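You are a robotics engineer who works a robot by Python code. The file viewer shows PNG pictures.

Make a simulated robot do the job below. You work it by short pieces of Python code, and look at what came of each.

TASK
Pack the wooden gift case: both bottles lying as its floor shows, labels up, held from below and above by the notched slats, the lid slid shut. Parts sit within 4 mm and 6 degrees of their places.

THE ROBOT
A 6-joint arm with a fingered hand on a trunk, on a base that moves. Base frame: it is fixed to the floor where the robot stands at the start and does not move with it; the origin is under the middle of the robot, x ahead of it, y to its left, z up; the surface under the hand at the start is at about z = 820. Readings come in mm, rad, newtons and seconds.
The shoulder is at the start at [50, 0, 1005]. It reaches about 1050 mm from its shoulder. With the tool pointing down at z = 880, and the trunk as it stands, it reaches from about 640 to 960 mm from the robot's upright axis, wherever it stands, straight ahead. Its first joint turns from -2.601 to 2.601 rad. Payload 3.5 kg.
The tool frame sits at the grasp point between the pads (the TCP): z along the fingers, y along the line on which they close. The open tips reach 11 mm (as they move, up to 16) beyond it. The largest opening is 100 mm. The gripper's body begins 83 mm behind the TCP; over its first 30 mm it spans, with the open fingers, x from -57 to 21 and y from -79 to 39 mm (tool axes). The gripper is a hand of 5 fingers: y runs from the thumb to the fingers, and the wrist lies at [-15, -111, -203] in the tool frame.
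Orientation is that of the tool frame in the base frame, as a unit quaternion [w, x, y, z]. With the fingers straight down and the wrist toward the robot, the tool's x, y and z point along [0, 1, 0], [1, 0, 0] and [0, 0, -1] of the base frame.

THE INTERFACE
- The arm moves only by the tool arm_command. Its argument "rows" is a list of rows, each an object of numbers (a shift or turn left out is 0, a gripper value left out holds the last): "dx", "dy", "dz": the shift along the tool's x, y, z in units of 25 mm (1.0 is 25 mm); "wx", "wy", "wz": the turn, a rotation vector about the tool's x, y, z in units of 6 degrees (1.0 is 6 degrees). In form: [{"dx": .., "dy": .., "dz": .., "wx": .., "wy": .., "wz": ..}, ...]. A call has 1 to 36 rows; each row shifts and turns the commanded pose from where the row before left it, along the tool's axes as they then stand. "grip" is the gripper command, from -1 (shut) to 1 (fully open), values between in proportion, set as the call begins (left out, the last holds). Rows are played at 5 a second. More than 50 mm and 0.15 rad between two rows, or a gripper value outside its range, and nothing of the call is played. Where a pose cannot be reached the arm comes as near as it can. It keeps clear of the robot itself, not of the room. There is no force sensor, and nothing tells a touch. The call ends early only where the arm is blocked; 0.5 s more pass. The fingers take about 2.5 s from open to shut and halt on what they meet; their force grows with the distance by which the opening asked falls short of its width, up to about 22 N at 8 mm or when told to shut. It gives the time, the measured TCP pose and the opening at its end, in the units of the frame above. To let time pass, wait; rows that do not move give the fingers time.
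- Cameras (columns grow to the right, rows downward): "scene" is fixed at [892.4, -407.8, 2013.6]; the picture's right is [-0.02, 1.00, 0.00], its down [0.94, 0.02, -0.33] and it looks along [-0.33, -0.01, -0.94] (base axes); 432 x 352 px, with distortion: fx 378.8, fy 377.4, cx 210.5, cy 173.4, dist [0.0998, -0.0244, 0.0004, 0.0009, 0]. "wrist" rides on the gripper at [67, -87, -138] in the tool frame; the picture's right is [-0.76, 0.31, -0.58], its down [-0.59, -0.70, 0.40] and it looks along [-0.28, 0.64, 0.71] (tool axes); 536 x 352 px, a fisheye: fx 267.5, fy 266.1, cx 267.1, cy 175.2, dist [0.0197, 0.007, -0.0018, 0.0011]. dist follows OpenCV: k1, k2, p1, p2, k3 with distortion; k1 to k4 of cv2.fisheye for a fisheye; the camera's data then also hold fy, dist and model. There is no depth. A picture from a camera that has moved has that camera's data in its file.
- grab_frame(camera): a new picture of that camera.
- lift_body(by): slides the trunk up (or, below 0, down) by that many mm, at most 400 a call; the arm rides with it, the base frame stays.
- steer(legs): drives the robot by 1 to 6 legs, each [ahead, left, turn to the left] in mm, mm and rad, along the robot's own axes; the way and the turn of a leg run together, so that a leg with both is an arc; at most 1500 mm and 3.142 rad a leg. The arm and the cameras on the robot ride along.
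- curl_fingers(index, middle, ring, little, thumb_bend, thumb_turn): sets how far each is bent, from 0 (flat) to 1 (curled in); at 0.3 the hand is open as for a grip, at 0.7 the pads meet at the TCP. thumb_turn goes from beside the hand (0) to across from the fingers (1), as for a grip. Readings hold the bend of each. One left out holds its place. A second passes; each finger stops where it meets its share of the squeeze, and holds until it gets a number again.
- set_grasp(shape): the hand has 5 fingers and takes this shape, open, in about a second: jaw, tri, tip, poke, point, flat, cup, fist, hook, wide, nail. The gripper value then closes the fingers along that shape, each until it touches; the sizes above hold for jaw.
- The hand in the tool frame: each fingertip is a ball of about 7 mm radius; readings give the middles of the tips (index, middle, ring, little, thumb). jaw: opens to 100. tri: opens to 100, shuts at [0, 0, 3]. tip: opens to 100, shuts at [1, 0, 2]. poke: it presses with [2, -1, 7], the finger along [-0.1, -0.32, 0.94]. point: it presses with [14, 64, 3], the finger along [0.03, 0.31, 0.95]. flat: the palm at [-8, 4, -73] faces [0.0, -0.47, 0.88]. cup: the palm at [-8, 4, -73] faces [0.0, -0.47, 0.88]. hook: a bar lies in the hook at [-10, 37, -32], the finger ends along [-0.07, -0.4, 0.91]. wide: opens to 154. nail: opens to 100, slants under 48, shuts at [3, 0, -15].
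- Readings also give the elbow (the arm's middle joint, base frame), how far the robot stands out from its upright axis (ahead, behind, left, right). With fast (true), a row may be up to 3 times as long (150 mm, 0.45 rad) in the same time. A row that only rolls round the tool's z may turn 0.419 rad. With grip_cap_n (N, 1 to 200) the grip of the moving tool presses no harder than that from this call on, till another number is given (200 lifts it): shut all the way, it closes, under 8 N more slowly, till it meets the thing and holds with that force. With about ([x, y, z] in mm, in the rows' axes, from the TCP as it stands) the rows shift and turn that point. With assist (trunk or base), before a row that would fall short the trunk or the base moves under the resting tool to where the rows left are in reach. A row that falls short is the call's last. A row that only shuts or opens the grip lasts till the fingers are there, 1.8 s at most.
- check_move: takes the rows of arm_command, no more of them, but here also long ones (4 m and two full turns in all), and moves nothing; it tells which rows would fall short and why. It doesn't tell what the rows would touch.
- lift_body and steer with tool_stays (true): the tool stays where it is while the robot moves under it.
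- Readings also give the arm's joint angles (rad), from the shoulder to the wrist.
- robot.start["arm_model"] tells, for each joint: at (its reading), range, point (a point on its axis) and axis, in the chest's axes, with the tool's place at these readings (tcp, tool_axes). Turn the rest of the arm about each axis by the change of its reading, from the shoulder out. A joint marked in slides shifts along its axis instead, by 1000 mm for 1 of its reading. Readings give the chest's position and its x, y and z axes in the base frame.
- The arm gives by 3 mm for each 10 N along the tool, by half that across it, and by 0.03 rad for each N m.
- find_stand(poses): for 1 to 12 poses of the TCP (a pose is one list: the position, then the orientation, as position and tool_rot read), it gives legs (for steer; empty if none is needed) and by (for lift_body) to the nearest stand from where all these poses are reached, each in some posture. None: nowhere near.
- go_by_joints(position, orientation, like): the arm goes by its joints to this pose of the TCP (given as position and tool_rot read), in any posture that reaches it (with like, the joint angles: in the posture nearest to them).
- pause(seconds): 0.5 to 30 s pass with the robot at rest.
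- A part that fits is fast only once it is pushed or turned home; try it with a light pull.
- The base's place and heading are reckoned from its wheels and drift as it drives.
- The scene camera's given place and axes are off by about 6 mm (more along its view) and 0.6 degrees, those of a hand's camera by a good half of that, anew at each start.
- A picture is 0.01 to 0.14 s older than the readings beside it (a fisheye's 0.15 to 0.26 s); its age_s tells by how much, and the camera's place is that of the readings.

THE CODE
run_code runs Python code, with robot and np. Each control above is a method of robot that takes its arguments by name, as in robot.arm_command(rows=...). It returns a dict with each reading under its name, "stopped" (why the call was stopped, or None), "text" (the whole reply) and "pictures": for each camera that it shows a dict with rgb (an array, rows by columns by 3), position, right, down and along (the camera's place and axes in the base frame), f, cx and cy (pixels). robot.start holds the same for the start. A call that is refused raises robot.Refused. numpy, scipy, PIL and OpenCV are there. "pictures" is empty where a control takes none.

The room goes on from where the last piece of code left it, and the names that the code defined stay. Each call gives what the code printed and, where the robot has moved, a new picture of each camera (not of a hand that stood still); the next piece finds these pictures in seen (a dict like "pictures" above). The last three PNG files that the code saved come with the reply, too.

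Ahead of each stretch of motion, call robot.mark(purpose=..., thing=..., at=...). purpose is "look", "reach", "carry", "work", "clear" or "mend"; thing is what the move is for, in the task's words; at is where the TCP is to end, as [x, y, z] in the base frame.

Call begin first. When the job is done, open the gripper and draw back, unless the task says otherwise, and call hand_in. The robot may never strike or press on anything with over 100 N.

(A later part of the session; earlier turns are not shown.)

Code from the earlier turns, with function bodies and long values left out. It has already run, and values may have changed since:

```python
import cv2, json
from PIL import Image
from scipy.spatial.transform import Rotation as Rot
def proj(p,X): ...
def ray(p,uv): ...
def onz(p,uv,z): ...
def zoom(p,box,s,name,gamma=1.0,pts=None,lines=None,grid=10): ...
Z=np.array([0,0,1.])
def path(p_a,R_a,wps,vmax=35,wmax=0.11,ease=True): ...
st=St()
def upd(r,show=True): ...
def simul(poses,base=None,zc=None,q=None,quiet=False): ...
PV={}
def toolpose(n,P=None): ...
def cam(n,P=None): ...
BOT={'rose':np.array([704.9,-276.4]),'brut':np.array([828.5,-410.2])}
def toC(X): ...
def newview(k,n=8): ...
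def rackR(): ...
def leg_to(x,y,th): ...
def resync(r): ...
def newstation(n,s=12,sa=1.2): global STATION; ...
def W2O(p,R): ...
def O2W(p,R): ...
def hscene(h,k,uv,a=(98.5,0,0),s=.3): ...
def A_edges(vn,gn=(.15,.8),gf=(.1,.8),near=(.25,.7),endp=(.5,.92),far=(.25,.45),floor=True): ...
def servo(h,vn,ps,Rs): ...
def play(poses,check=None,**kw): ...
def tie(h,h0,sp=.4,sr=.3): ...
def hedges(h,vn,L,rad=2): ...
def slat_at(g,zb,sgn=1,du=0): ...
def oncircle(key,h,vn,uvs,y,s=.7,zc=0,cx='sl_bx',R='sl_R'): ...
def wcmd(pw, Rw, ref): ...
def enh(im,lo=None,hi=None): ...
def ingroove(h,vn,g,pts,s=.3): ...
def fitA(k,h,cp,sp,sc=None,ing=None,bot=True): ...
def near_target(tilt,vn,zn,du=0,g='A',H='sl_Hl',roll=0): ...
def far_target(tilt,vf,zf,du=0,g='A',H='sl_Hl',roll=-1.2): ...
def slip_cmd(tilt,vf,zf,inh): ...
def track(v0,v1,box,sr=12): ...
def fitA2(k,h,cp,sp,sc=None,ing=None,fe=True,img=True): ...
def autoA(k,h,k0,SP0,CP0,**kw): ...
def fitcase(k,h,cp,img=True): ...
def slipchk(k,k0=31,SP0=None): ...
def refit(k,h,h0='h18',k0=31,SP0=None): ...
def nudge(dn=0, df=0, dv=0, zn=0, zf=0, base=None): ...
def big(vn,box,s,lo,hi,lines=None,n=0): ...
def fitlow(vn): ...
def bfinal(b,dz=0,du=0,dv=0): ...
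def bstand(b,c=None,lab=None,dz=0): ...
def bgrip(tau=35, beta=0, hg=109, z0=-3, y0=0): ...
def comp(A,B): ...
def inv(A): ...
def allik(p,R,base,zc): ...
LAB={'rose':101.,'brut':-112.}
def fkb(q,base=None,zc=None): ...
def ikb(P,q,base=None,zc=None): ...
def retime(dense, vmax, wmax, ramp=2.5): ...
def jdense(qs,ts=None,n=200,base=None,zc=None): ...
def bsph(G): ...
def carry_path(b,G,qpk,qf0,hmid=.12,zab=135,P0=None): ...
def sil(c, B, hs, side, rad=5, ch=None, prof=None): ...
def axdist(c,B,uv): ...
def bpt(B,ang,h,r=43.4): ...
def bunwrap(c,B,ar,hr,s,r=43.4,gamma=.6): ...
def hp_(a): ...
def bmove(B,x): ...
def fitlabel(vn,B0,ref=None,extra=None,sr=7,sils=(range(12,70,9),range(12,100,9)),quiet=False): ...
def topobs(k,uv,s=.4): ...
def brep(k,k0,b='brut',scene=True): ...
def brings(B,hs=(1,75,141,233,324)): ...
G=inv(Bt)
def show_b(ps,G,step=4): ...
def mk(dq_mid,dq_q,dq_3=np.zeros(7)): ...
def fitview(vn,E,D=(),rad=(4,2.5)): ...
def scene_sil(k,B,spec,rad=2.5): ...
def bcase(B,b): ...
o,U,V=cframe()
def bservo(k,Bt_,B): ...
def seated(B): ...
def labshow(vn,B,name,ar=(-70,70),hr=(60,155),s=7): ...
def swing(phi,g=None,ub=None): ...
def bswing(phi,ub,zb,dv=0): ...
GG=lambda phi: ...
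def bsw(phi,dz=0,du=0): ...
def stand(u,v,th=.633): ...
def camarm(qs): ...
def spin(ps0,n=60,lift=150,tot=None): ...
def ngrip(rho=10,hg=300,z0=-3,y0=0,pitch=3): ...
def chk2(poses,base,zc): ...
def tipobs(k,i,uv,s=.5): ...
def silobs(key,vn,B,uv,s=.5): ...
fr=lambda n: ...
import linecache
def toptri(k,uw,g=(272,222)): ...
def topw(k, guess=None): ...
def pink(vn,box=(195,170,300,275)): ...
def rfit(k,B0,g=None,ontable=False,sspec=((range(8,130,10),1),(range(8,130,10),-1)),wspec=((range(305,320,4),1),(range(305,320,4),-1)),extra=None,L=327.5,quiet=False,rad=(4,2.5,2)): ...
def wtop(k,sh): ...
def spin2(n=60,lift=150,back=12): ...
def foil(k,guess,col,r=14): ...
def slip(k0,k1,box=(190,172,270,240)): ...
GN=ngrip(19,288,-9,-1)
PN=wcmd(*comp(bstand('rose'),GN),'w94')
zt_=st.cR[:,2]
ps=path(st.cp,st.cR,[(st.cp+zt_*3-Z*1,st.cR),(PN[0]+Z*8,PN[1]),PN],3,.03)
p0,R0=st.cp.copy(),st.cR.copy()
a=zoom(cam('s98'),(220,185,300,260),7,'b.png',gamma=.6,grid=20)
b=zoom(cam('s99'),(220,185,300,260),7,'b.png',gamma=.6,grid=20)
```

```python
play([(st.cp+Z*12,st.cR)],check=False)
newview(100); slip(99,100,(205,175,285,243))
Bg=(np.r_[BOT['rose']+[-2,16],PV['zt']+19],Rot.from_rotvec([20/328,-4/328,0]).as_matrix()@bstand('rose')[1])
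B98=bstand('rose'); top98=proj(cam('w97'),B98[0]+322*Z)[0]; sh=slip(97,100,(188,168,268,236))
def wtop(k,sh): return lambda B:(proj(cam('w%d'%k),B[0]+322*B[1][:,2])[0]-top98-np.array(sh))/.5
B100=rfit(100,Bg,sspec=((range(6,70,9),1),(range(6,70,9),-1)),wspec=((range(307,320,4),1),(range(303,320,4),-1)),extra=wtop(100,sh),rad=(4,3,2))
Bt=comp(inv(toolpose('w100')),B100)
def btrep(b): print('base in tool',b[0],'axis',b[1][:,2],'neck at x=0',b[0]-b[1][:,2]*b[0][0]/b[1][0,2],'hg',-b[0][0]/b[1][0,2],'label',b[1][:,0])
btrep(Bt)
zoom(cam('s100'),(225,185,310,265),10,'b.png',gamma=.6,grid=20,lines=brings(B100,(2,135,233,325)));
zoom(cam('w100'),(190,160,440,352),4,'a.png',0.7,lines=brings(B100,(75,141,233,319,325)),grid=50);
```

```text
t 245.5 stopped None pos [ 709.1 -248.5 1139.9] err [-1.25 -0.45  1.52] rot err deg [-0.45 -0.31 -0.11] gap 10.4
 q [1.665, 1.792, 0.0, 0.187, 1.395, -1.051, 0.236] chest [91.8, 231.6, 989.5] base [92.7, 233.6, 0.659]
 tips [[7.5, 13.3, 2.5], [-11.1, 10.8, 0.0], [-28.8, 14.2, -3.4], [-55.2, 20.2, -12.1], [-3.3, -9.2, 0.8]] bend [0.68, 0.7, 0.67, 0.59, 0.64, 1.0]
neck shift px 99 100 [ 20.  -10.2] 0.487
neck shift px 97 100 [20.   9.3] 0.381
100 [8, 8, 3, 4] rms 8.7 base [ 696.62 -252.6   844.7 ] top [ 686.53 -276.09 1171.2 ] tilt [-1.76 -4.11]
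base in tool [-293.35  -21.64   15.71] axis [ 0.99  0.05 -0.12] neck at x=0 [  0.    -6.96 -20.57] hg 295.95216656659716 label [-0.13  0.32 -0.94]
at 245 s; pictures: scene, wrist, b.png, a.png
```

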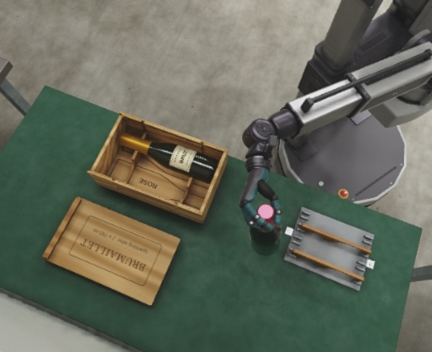

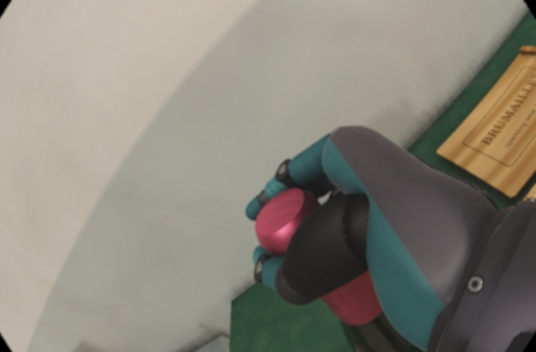

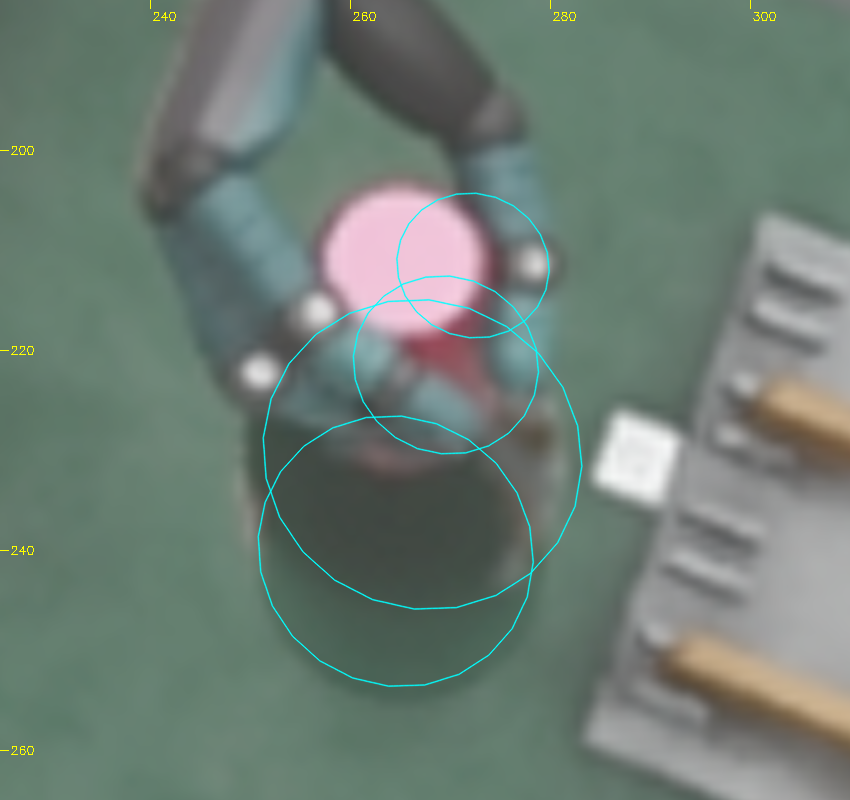

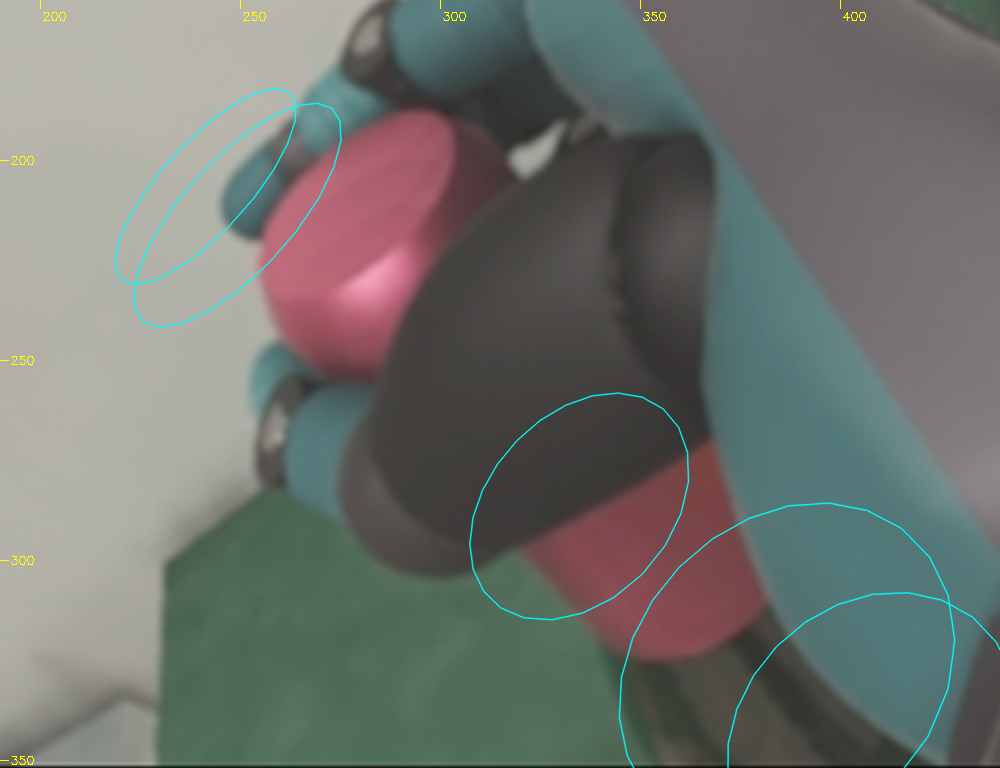

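```python
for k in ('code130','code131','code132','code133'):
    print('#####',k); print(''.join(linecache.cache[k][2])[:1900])
for k in (63,64,65,66):
    tp,tR=toolpose('w%d'%k); T=np.array([U,V,Z]); print(k,toC(tp),(T@tR).round(2).tolist())
a=zoom(cam('s64'),(140,120,250,220),6,'a.png',gamma=.7,grid=20); b=zoom(cam('s65'),(140,120,250,220),6,'a.png',gamma=.7,grid=20)
Image.fromarray(np.hstack([a,b])).save('a.png')
print(G, inv(G))
```

```text
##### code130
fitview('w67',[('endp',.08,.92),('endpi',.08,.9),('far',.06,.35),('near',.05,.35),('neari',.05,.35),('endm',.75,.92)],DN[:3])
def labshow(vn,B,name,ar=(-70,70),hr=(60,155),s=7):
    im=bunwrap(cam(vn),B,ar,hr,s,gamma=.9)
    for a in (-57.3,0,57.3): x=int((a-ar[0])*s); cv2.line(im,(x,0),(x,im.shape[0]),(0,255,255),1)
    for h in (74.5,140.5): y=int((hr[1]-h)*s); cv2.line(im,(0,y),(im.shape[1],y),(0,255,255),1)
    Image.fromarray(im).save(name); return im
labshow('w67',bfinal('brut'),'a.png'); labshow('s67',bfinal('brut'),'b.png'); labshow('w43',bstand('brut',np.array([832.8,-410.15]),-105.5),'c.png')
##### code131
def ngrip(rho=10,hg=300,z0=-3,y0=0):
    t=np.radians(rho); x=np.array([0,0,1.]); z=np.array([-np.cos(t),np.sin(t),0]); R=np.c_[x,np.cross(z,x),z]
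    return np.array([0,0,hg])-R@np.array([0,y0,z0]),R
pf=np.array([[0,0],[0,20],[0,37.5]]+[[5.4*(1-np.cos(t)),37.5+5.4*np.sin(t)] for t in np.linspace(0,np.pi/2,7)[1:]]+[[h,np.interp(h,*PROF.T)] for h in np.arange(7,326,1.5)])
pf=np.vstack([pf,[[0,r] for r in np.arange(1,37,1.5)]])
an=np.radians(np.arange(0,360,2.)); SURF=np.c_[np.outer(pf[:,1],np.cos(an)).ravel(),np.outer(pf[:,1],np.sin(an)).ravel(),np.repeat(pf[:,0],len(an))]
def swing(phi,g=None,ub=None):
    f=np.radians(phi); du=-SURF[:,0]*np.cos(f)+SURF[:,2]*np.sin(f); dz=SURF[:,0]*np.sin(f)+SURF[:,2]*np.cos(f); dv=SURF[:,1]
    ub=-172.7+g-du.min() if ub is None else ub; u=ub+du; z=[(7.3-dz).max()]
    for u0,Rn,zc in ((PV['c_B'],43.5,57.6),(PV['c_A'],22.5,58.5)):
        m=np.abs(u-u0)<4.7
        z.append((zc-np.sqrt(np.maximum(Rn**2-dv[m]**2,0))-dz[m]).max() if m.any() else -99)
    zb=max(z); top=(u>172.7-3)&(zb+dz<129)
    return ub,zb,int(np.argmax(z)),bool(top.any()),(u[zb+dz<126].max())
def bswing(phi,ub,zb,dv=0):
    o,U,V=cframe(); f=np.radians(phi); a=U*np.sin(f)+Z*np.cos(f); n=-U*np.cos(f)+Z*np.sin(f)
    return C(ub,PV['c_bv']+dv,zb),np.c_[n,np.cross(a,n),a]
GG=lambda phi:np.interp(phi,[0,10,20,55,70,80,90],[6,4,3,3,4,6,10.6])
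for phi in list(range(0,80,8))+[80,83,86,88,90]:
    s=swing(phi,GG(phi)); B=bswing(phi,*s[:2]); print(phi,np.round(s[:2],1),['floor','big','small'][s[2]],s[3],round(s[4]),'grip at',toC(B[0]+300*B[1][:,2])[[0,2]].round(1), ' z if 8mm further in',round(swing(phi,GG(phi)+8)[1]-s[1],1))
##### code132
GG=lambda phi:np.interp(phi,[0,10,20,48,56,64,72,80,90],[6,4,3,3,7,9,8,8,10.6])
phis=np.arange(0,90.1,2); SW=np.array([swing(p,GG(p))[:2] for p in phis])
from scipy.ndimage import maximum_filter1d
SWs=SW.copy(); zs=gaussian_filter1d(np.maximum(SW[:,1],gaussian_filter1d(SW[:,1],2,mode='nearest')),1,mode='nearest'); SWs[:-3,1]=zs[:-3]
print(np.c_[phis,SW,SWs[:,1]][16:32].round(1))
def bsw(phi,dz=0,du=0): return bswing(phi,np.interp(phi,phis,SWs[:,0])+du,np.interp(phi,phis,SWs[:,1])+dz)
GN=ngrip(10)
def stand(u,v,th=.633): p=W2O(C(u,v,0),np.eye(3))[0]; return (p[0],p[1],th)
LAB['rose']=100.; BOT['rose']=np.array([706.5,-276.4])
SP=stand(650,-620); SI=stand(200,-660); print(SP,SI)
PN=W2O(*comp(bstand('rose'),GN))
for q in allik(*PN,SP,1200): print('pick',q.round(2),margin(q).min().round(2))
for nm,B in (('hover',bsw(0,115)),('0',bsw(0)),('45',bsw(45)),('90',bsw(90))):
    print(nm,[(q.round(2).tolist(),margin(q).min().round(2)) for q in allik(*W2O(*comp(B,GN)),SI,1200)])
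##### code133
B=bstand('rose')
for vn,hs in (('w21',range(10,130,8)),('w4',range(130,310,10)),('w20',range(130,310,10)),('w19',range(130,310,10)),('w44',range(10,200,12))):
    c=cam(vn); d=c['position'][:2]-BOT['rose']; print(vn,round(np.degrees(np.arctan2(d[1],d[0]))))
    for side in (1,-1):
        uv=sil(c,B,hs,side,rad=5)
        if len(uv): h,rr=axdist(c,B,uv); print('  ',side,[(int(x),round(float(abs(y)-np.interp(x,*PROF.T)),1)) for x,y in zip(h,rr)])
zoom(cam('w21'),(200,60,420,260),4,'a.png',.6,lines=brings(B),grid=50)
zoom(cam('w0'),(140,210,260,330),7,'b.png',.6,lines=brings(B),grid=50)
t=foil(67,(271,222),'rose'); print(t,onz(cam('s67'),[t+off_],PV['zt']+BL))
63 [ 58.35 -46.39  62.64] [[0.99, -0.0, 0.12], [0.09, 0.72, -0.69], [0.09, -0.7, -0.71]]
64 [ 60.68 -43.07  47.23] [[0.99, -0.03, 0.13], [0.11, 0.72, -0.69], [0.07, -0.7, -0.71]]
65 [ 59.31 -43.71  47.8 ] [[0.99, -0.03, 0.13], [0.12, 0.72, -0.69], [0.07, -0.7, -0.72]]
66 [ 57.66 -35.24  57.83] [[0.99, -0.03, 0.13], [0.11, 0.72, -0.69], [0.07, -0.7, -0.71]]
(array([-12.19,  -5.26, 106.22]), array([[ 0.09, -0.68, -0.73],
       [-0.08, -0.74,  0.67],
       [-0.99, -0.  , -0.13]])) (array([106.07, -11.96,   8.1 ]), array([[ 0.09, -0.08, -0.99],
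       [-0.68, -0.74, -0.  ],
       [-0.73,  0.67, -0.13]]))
at 245 s; pictures: a.png
```

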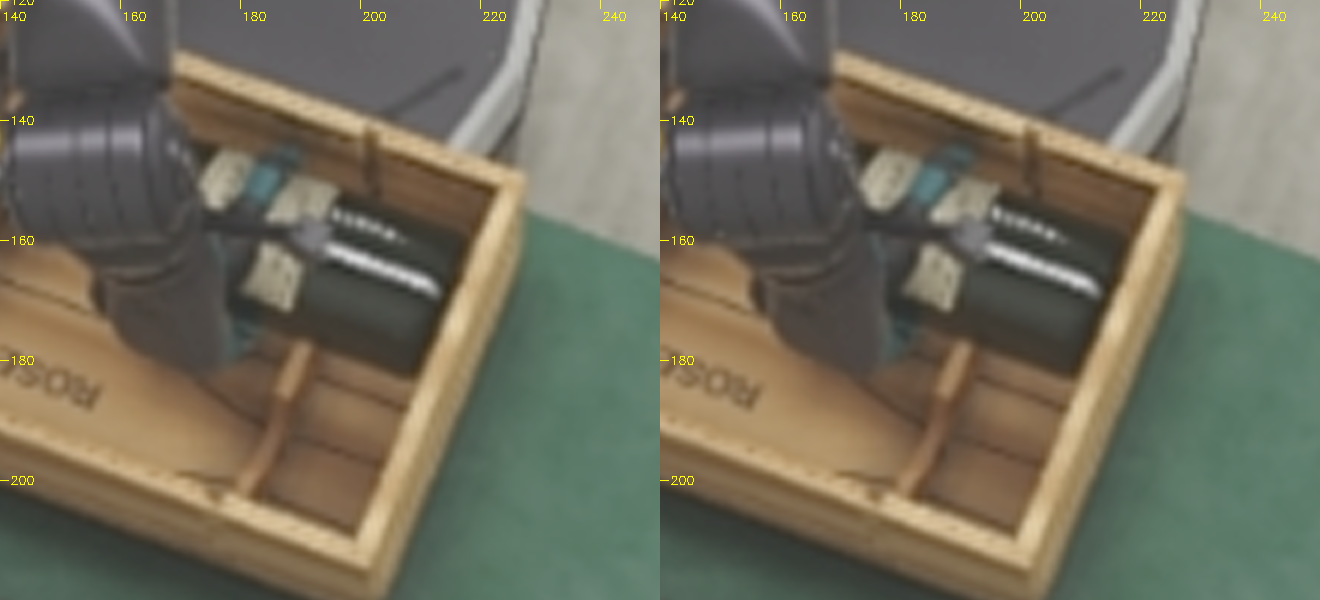

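```python
Bg=(np.array([690,-250,PV['zt']+5]),Rot.from_rotvec([36/328,-9/328,0]).as_matrix()@bstand('rose')[1])
B100=rfit(100,Bg,g=foil(100,(265,211),'rose'),ontable=True,sspec=((range(6,90,9),1),(range(6,90,9),-1)),wspec=(),rad=(4,3,2))
Bt=comp(inv(toolpose('w100')),B100); btrep(Bt)
zoom(cam('s100'),(225,175,310,260),10,'b.png',gamma=.6,grid=20,lines=brings(B100,(2,135,233,325)));
def ontool(k,uv,x):
    c=cam('s%d'%k); tp,tR=toolpose('w%d'%k); d=ray(c,np.array([uv],float))[0]@tR; o=(c['position']-tp)@tR; t=(x-o[0])/d[0]; return (o+t*d)[1:].round(0)
for nm,uv,x in (('iMCP',(242,203),14),('iPIP',(256.7,216),19),('iDIP',(264.5,223.5),10),('itip',(270.5,227.5),7.5),('tMCP',(274.5,197),6),('tIP',(278.4,211.3),8),('ttip',(276.5,221),-3),('palm',(250,200),8),('palm2',(256,195),5),('palm3',(257,188),0),('thenar',(266,197.5),5)): print(nm,ontool(100,uv,x))
for nm,uv,x in (('iMCP',(241.5,207),14),('iPIP',(252,222),19),('iDIP',(257.5,232),10),('itip',(260.5,238),7),('tMCP',(274.5,199.5),6),('tIP',(284.8,208),8),('thenar',(266,200),5)): print('open .45',nm,ontool(97,uv,x))
zoom(cam('s97'),(225,175,310,260),10,'a.png',gamma=.6,grid=10);
```

```text
100 [6, 3] rms 2.02 base [ 654.29 -250.42  825.68] top [ 681.23 -291.73 1149.44] tilt [ 4.71 -7.23]
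base in tool [-313.88  -48.82  -15.88] axis [ 0.98  0.16 -0.06] neck at x=0 [  0.     2.36 -36.22] hg 318.675234808839 label [-0.11  0.33 -0.94]
iMCP [ 36. -80.]
iPIP [ 27. -36.]
iDIP [ 21. -13.]
itip [15.  2.]
tMCP [-38. -50.]
tIP [-23. -17.]
ttip [-9. -2.]
palm [ 15. -76.]
palm2 [ -5. -78.]
palm3 [-19. -91.]
thenar [-21. -60.]
open .45 iMCP [ 37. -79.]
open .45 iPIP [ 39. -35.]
open .45 iDIP [40. -9.]
open .45 itip [42.  6.]
open .45 tMCP [-42. -49.]
open .45 tIP [-49. -18.]
open .45 thenar [-25. -60.]
at 245 s; pictures: b.png, a.png
```

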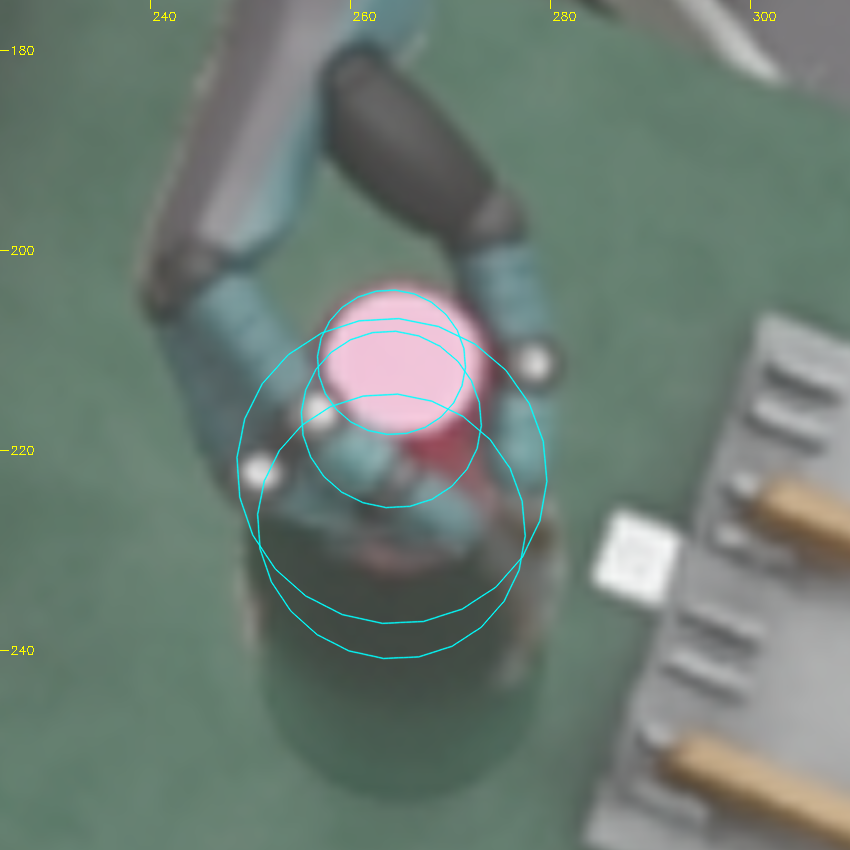

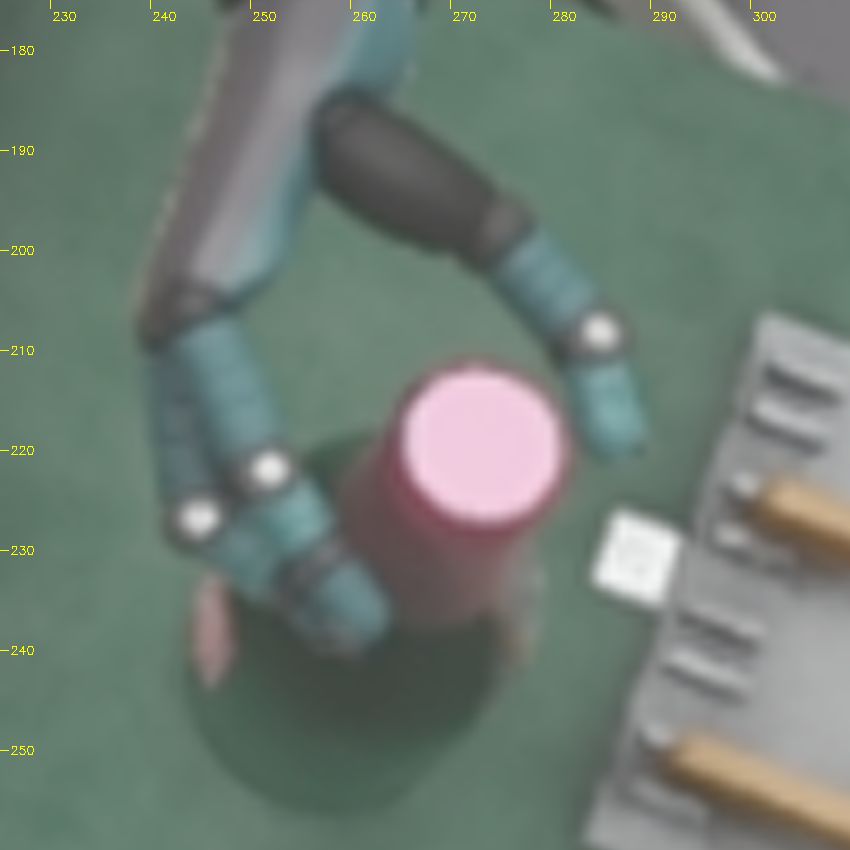

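```python
BOT['rose']=np.array([695.5,-247.3])
dlt=np.array([13.0,43.0,-7.0])
robot.mark(purpose='mend',thing='rosé bottle',at=[float(x) for x in st.cp+dlt])
ps=path(st.cp,st.cR,[(st.cp+dlt*[.5,.5,.35],st.cR),(st.cp+dlt,st.cR)],7,.03); simul(ps)
play(ps)
newview(101); print(foil(101,(283,217),'rose',11),onz(cam('s101'),[foil(101,(283,217),'rose',11)],PV['zt']+327))
zoom(cam('s101'),(235,180,320,265),10,'b.png',gamma=.6,grid=20,lines=brings(bstand('rose'),(2,135,233,325)));
```

```text
n 9 min margins [0.9  0.62 9.   0.58 1.47 0.96 2.75] min|q6| 1.0 end q [ 1.61  1.79  0.    0.16  1.38 -1.    0.25] max step [0.01 0.   0.   0.   0.   0.01 0.  ]
t 247.8 stopped None pos [ 721.1 -205.8 1136.5] err [-2.25 -0.75  5.12] rot err deg [-1.48 -0.06  0.01] gap 9.5
 q [1.611, 1.796, 0.0, 0.159, 1.372, -1.0, 0.236] chest [91.8, 231.6, 988.6] base [92.7, 233.5, 0.659]
 tips [[7.3, 8.6, 1.2], [-11.8, 8.0, -1.9], [-28.8, 8.9, -5.0], [-46.8, 19.4, -10.6], [-0.1, -13.5, 1.6]] bend [0.71, 0.72, 0.71, 0.61, 0.63, 1.0]
[285.63 216.63] [[ 692.43 -242.09 1146.46]]
at 248 s; pictures: scene, wrist, b.png
```

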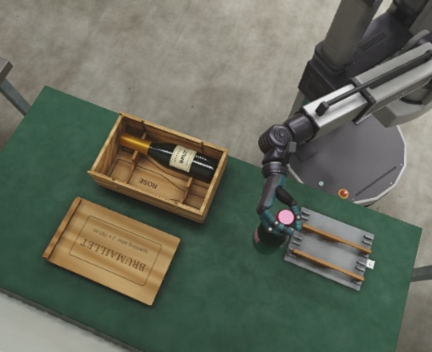

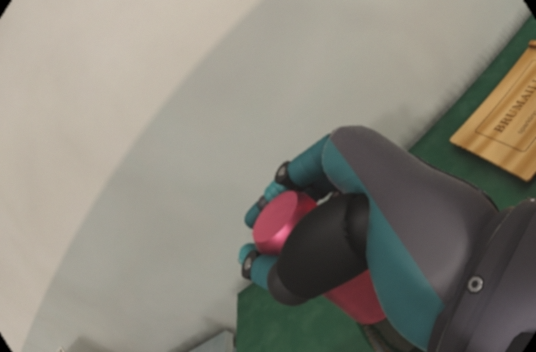

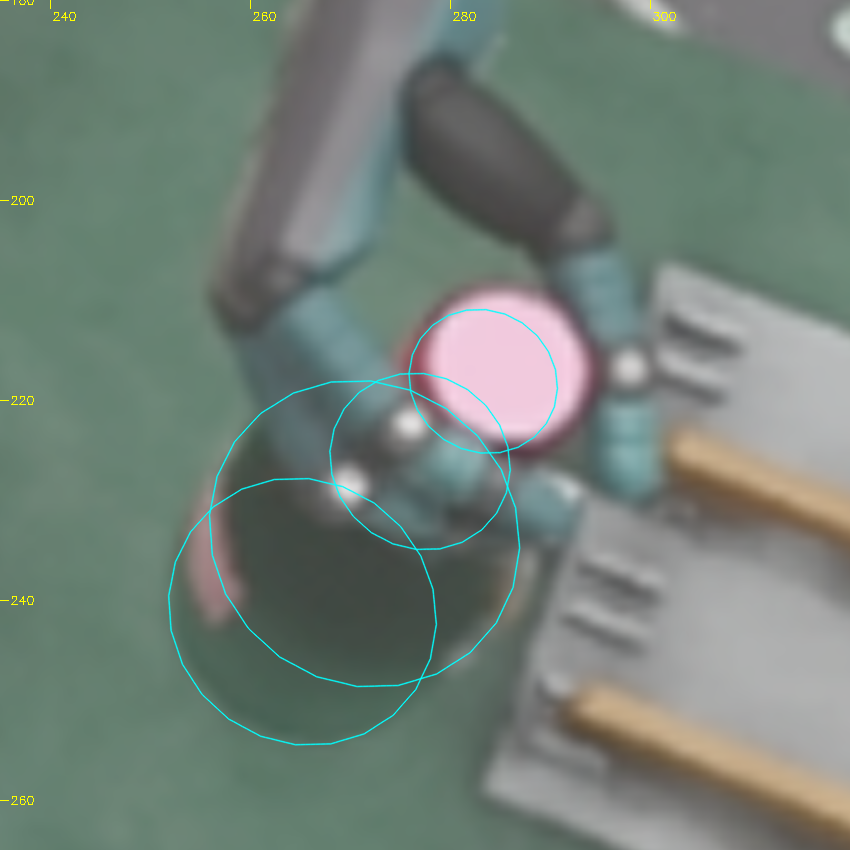

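```python
upd(robot.curl_fingers(index=.55,middle=.55,ring=.55,little=.5,thumb_bend=.4,thumb_turn=1))
newview(102); f_=foil(102,(284,217),'rose',11); s1=onz(cam('s102'),[f_],PV['zt']+327)[0][:2]; print(f_,s1)
BOT['rose']=s1+[.9,-.8]
print(comp(inv(toolpose('w102')),(bstand('rose')[0]+310*Z,np.eye(3)))[0])
zoom(cam('s102'),(235,180,320,265),10,'b.png',gamma=.6,grid=20,lines=brings(bstand('rose'),(2,135,233,325)));
def sunwrap(k,B,ar,s=4): return bunwrap(cam('s%d'%k),B,ar,(60,155),s,gamma=.6)
a=sunwrap(102,bstand('rose',lab=0),(240,340)); b=sunwrap(97,bstand('rose',np.array([700.6,-271.1]),lab=0),(240,340))
Image.fromarray(np.hstack([b,a])).save('c.png')
```

```text
t 249.1 stopped None pos [ 720.9 -204.2 1133.5] err [-2.45  0.85  2.12] rot err deg [ 0.08  0.39 -0.05] gap 57.2
 q [1.611, 1.792, 0.0, 0.157, 1.365, -1.0, 0.262] chest [92.1, 231.9, 988.5] base [92.7, 233.6, 0.659]
 tips [[6.3, 25.6, 3.8], [-11.6, 24.8, 4.3], [-28.4, 25.8, -0.2], [-42.4, 31.6, -11.8], [-0.3, -45.1, 2.8]] bend [0.55, 0.55, 0.55, 0.52, 0.39, 1.0]
[284.78 216.38] [ 691.91 -244.01]
[ -4.14  -0.26 -35.5 ]
at 249 s; pictures: scene, wrist, b.png, c.png
```

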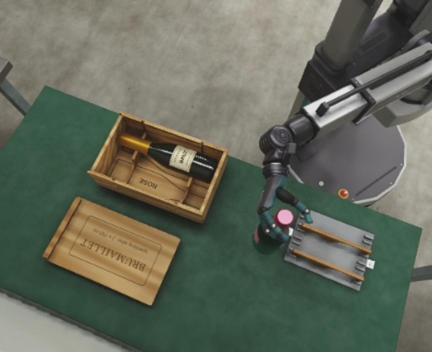

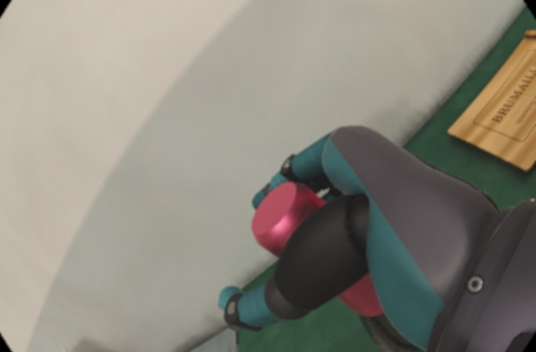

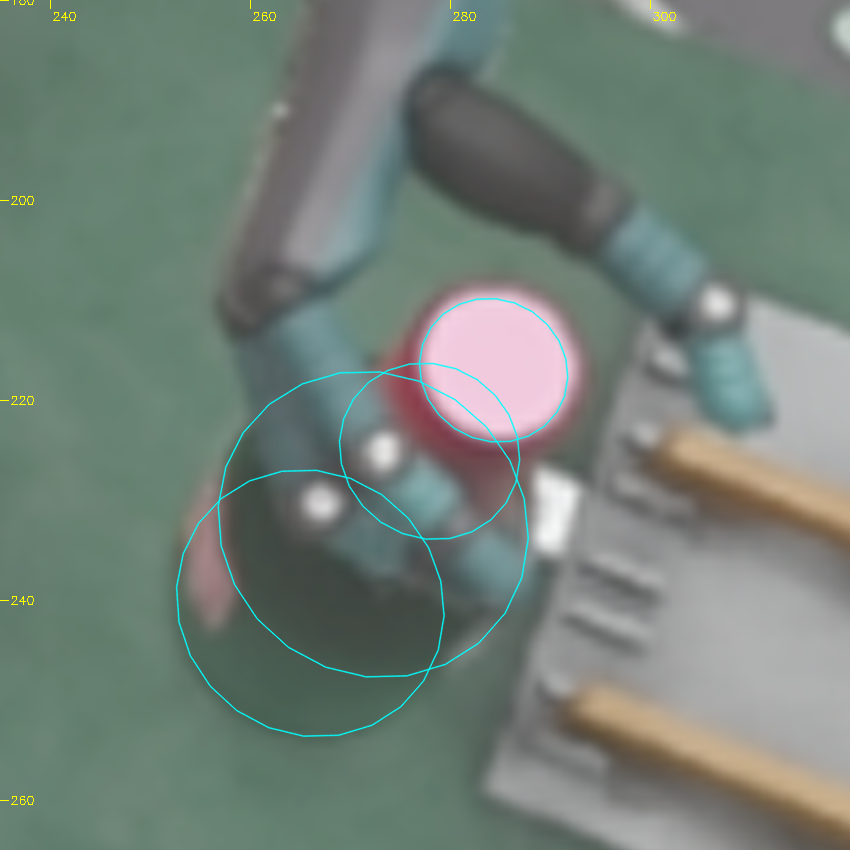

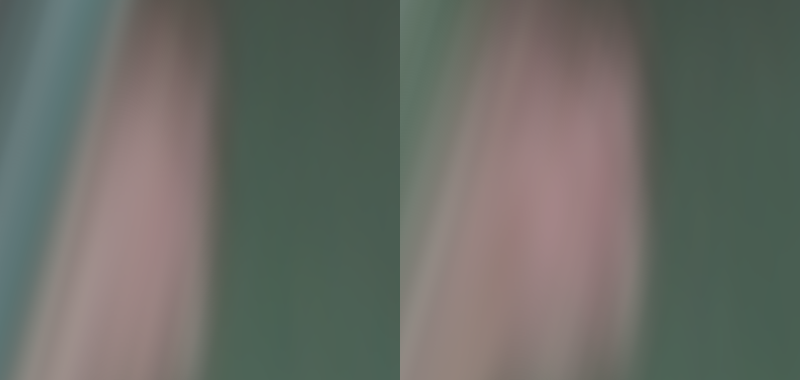

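```python
LAB['rose']=243.
BOT['rose']=BOT['rose']+[.5,-.6]
GP=ngrip(16,296,-52,-1.5,1); PN=wcmd(*comp(bstand('rose'),GP),'w102'); print(PN[0]-st.cp)
robot.mark(purpose='mend',thing='rosé bottle',at=[float(x) for x in PN[0]])
ps=path(st.cp,st.cR,[PN],6,.05); simul(ps)
play(ps)
newview(103); print(foil(103,(284,217),'rose',11))
zoom(cam('s103'),(235,180,320,265),10,'b.png',gamma=.6,grid=20,lines=brings(bstand('rose'),(296,)));
```

```text
[  7.81  15.57 -16.97]
n 7 min margins [0.95 0.62 9.   0.59 1.37 0.85 2.75] min|q6| 1.01 end q [ 1.61  1.74  0.    0.18  1.49 -1.16  0.18] max step [0.   0.01 0.   0.01 0.02 0.03 0.02]
t 251.0 stopped None pos [ 729.9 -189.3 1114.7] err [-1.26  0.18  0.29] rot err deg [-0.02  0.24  0.11] gap 57.1
 q [1.607, 1.744, 0.0, 0.185, 1.48, -1.164, 0.182] chest [92.1, 231.8, 988.5] base [92.7, 233.6, 0.659]
 tips [[6.3, 25.6, 3.8], [-10.6, 25.3, 4.4], [-27.6, 27.2, 1.4], [-43.4, 34.8, -12.8], [-0.4, -45.7, 3.9]] bend [0.55, 0.55, 0.55, 0.5, 0.39, 1.0]
[284.79 216.38]
at 251 s; pictures: scene, wrist, b.png
```

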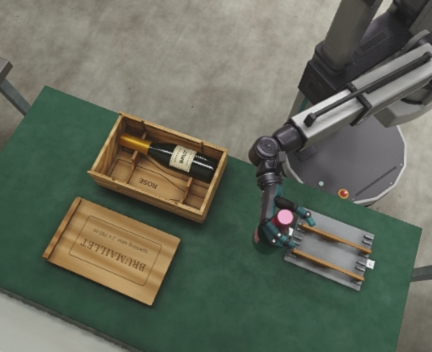

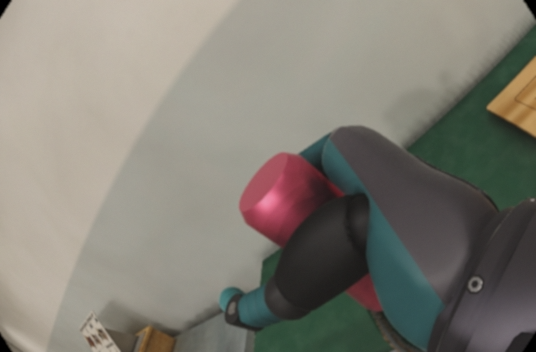

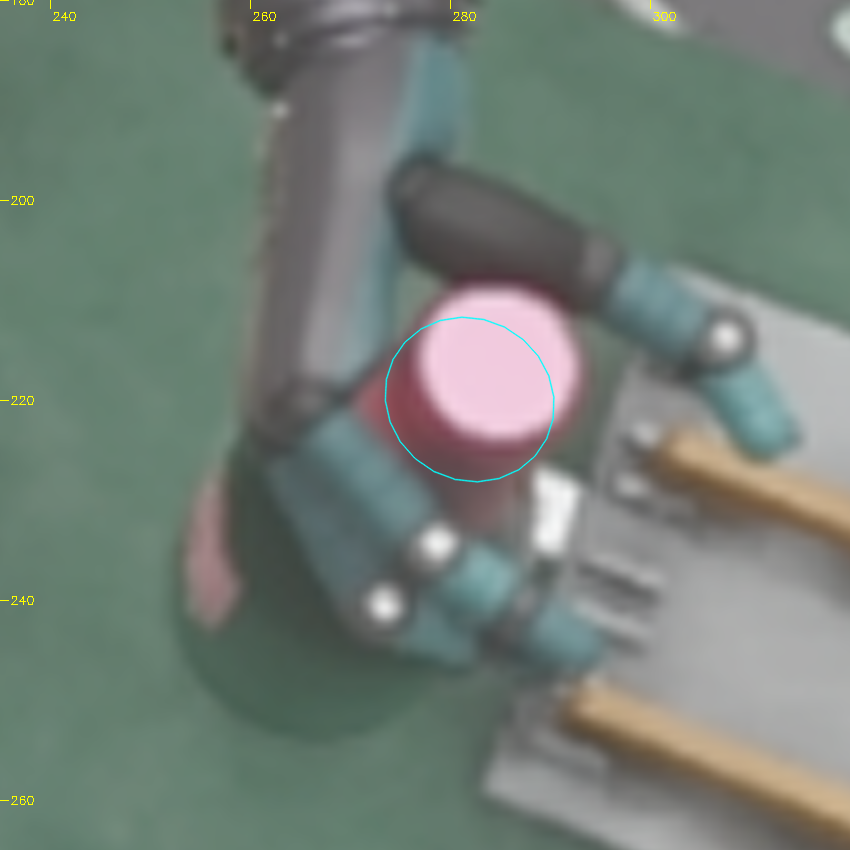

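```python
upd(robot.curl_fingers(index=.95,middle=.95,ring=.95,little=.95,thumb_bend=.8,thumb_turn=1))
upd(robot.pause(seconds=1.2))
newview(104); print(foil(104,(284,217),'rose',11))
zoom(cam('s104'),(235,180,320,265),10,'b.png',gamma=.6,grid=20);
zoom(cam('w104'),(190,120,440,352),3.5,'a.png',0.7,grid=20);
```

```text
t 252.3 stopped None pos [ 729.9 -189.4 1115. ] err [-1.26  0.08  0.59] rot err deg [-0.9  -0.78  0.23] gap 0.0
 q [1.607, 1.74, 0.0, 0.185, 1.497, -1.159, 0.154] chest [92.1, 231.8, 988.5] base [92.7, 233.6, 0.659]
 tips [[3.4, 6.5, 0.3], [-10.6, -1.4, -5.9], [-24.6, -10.5, -14.3], [-44.2, 19.3, -11.2], [1.4, -3.2, -1.1]] bend [0.72, 0.77, 0.81, 0.62, 0.69, 1.0]
t 253.5 stopped None pos [ 730.1 -189.2 1115.1] err [-1.06  0.28  0.69] rot err deg [-0.98 -0.99  0.23] gap 0.0
 q [1.607, 1.74, 0.0, 0.185, 1.501, -1.159, 0.15] chest [92.1, 231.9, 988.5] base [92.7, 233.6, 0.659]
 tips [[8.1, 6.6, 0.5], [-10.0, -12.5, -15.7], [-26.3, -14.2, -17.4], [-44.3, 17.1, -10.9], [2.0, -0.2, -2.5]] bend [0.72, 0.84, 0.83, 0.63, 0.69, 1.0]
[284.52 216.45]
at 253 s; pictures: scene, wrist, b.png, a.png
```

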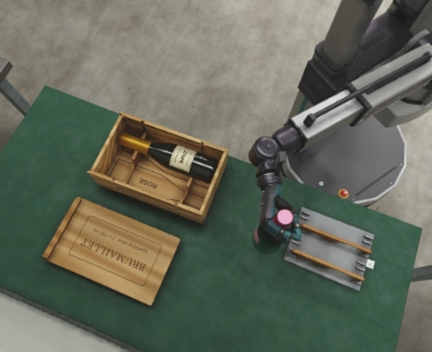

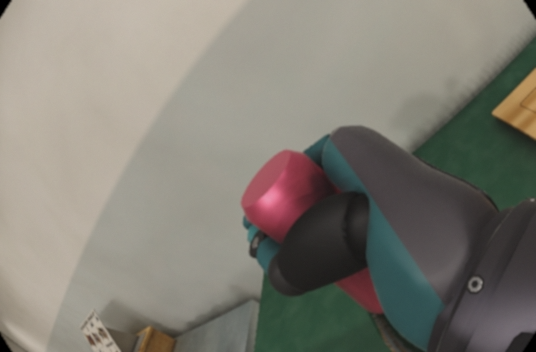

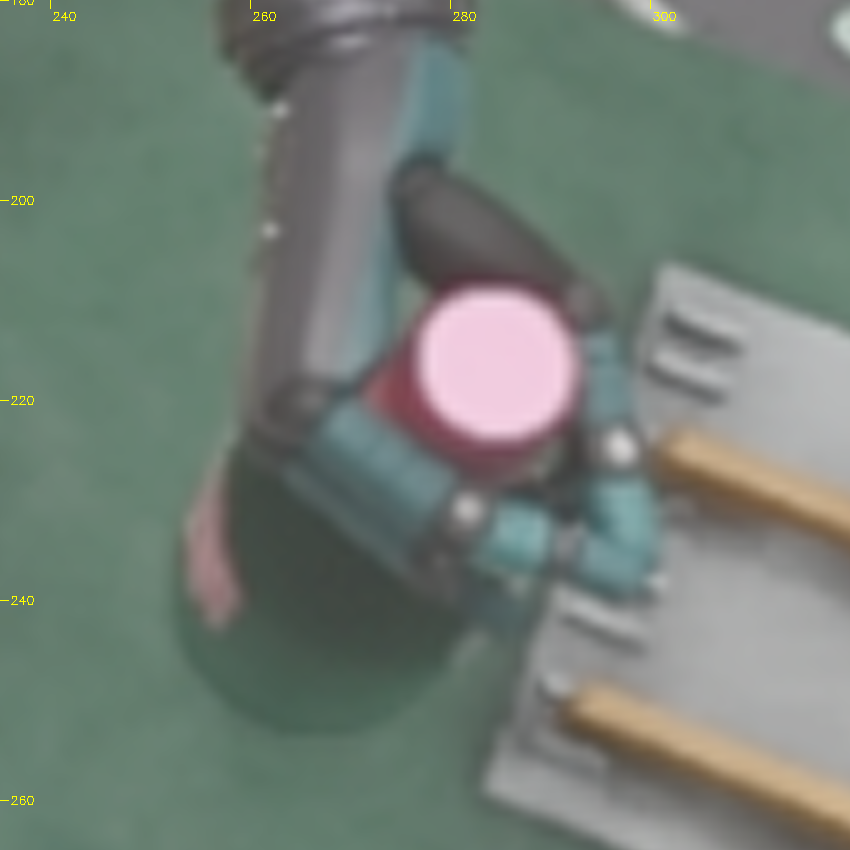

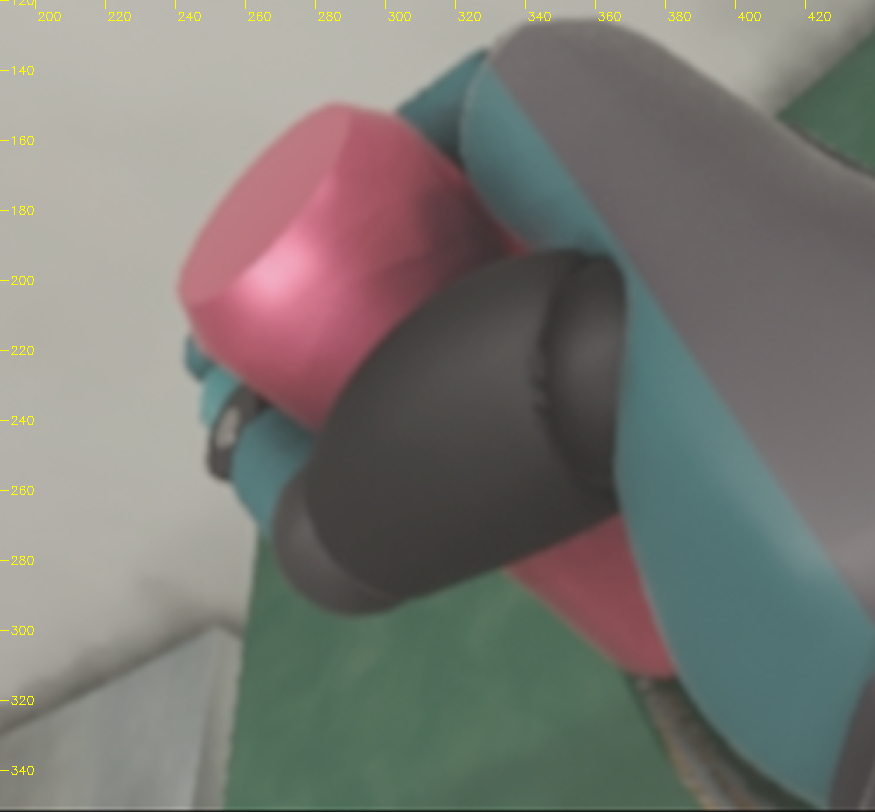

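```python
robot.mark(purpose='carry',thing='rosé bottle',at=[float(x) for x in comp(bfinal('rose'),GN)[0]])
p0,R0=st.cp.copy(),st.cR.copy()
play([(p0+Z*d,R0) for d in (2,5,8.5,12,14)],check=False)
BX=(230,140,310,215)
newview(105); slip(104,105,BX)
a=zoom(cam('w104'),(200,120,440,352),2.6,'a.png',grid=20); b=zoom(cam('w105'),(200,120,440,352),2.6,'a.png',grid=20)
Image.fromarray(np.hstack([a,b])).save('a.png')
a=zoom(cam('s104'),(240,185,320,260),7,'b.png',gamma=.6,grid=20); b=zoom(cam('s105'),(240,185,320,260),7,'b.png',gamma=.6,grid=20)
Image.fromarray(np.hstack([a,b])).save('b.png')
```

```text
t 255.2 stopped None pos [ 729.1 -188.5 1129.5] err [-2.06  0.98  1.09] rot err deg [ 0.28 -0.43  0.15] gap 0.0
 q [1.609, 1.765, 0.0, 0.185, 1.485, -1.164, 0.199] chest [92.0, 231.8, 989.7] base [92.7, 233.6, 0.659]
 tips [[7.4, 8.1, 0.8], [-10.3, -11.6, -16.7], [-24.5, -17.3, -20.2], [-45.7, 15.4, -9.5], [2.5, 0.8, -3.4]] bend [0.72, 0.84, 0.85, 0.65, 0.69, 1.0]
neck shift px 104 105 [18.1  9.9] 0.789
at 255 s; pictures: scene, wrist, a.png, b.png
```

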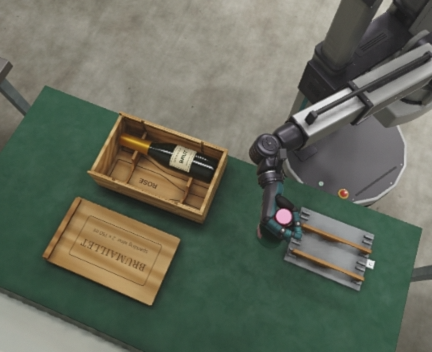

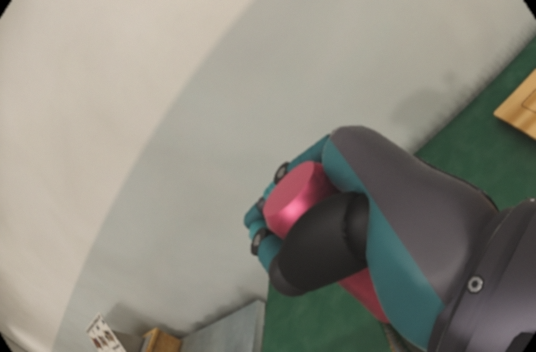

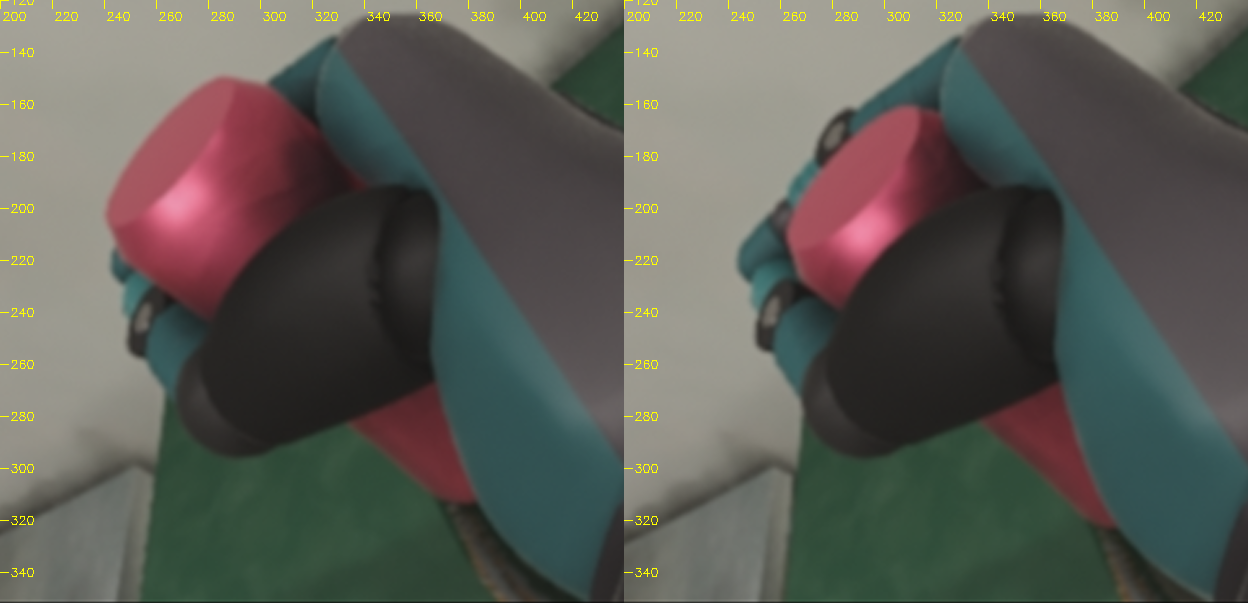

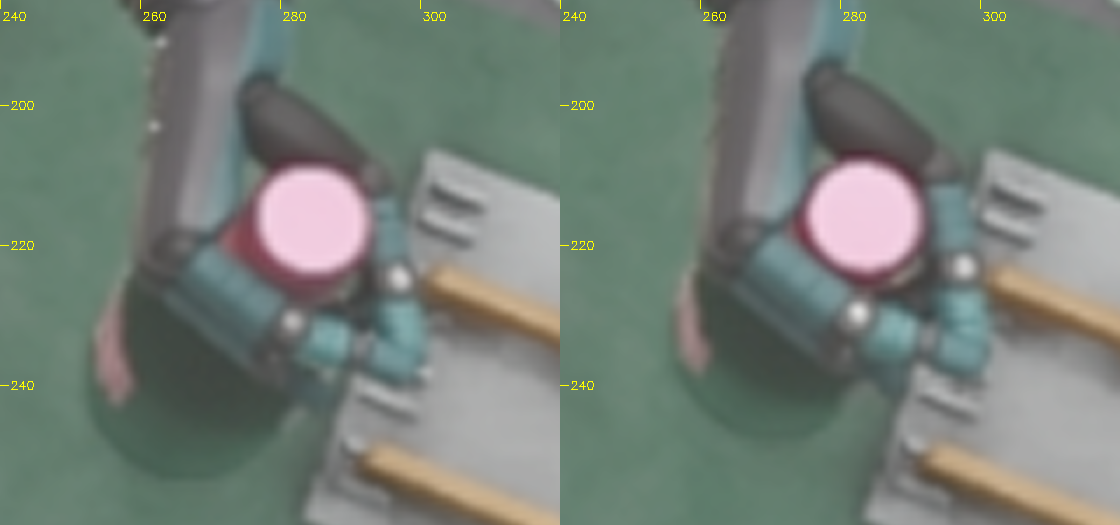

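```python
f_=foil(105,(283,216),'rose',11); print(f_,onz(cam('s105'),[f_],PV['zt']+329))
dlt=np.array([-14.0,10.0,-7.0])
robot.mark(purpose='mend',thing='rosé bottle',at=[float(x) for x in st.cp+dlt-Z*16])
ps=path(st.cp,st.cR,[(st.cp+dlt*[.15,.15,.7],st.cR),(st.cp+dlt,st.cR)],4.5,.03)
play(ps,check=False)
upd(robot.curl_fingers(index=.6,middle=.64,ring=.64,little=.52,thumb_bend=.48,thumb_turn=1))
newview(106); f_=foil(106,(287,210),'rose',11); s1=onz(cam('s106'),[f_],PV['zt']+327)[0][:2]; print(f_,s1)
BOT['rose']=s1+[1.4,-1.4]
print(comp(inv(toolpose('w106')),(bstand('rose')[0]+300*Z,np.eye(3)))[0])
zoom(cam('s106'),(240,175,325,260),10,'b.png',gamma=.6,grid=20,lines=brings(bstand('rose'),(2,135,233,325)));
a=sunwrap(106,bstand('rose',lab=0),(240,340)); b=sunwrap(103,bstand('rose',np.array([693.3,-245.4]),lab=0),(240,340))
Image.fromarray(np.hstack([b,a])).save('c.png')
```

```text
[283.34 215.87] [[ 691.27 -247.62 1148.46]]
t 256.8 stopped None pos [ 715.5 -178.1 1127.2] err [-1.66  1.38  5.79] rot err deg [-1.25 -0.58  0.3 ] gap 0.0
 q [1.618, 1.763, 0.0, 0.171, 1.487, -1.175, 0.173] chest [90.5, 232.3, 990.2] base [92.7, 233.6, 0.659]
 tips [[7.4, 8.1, 0.8], [-10.8, -14.4, -21.0], [-24.2, -16.3, -20.4], [-42.6, 16.7, -10.9], [2.9, 3.8, -5.6]] bend [0.71, 0.87, 0.84, 0.64, 0.69, 1.0]
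t 258.1 stopped None pos [ 713.8 -179.6 1123.3] err [-3.36 -0.12  1.89] rot err deg [ 0.02  0.34 -0.14] gap 29.1
 q [1.618, 1.761, 0.0, 0.168, 1.473, -1.171, 0.201] chest [90.2, 232.2, 990.2] base [92.7, 233.6, 0.659]
 tips [[6.5, 20.3, 4.2], [-11.0, 10.1, -0.6], [-26.5, 11.8, -1.1], [-44.3, 31.0, -12.3], [-8.8, -21.6, -4.0]] bend [0.58, 0.7, 0.68, 0.53, 0.48, 1.0]
[290.33 208.46] [ 672.64 -230.42]
[ -3.53  -6.92 -52.76]
at 258 s; pictures: scene, wrist, b.png, c.png
```

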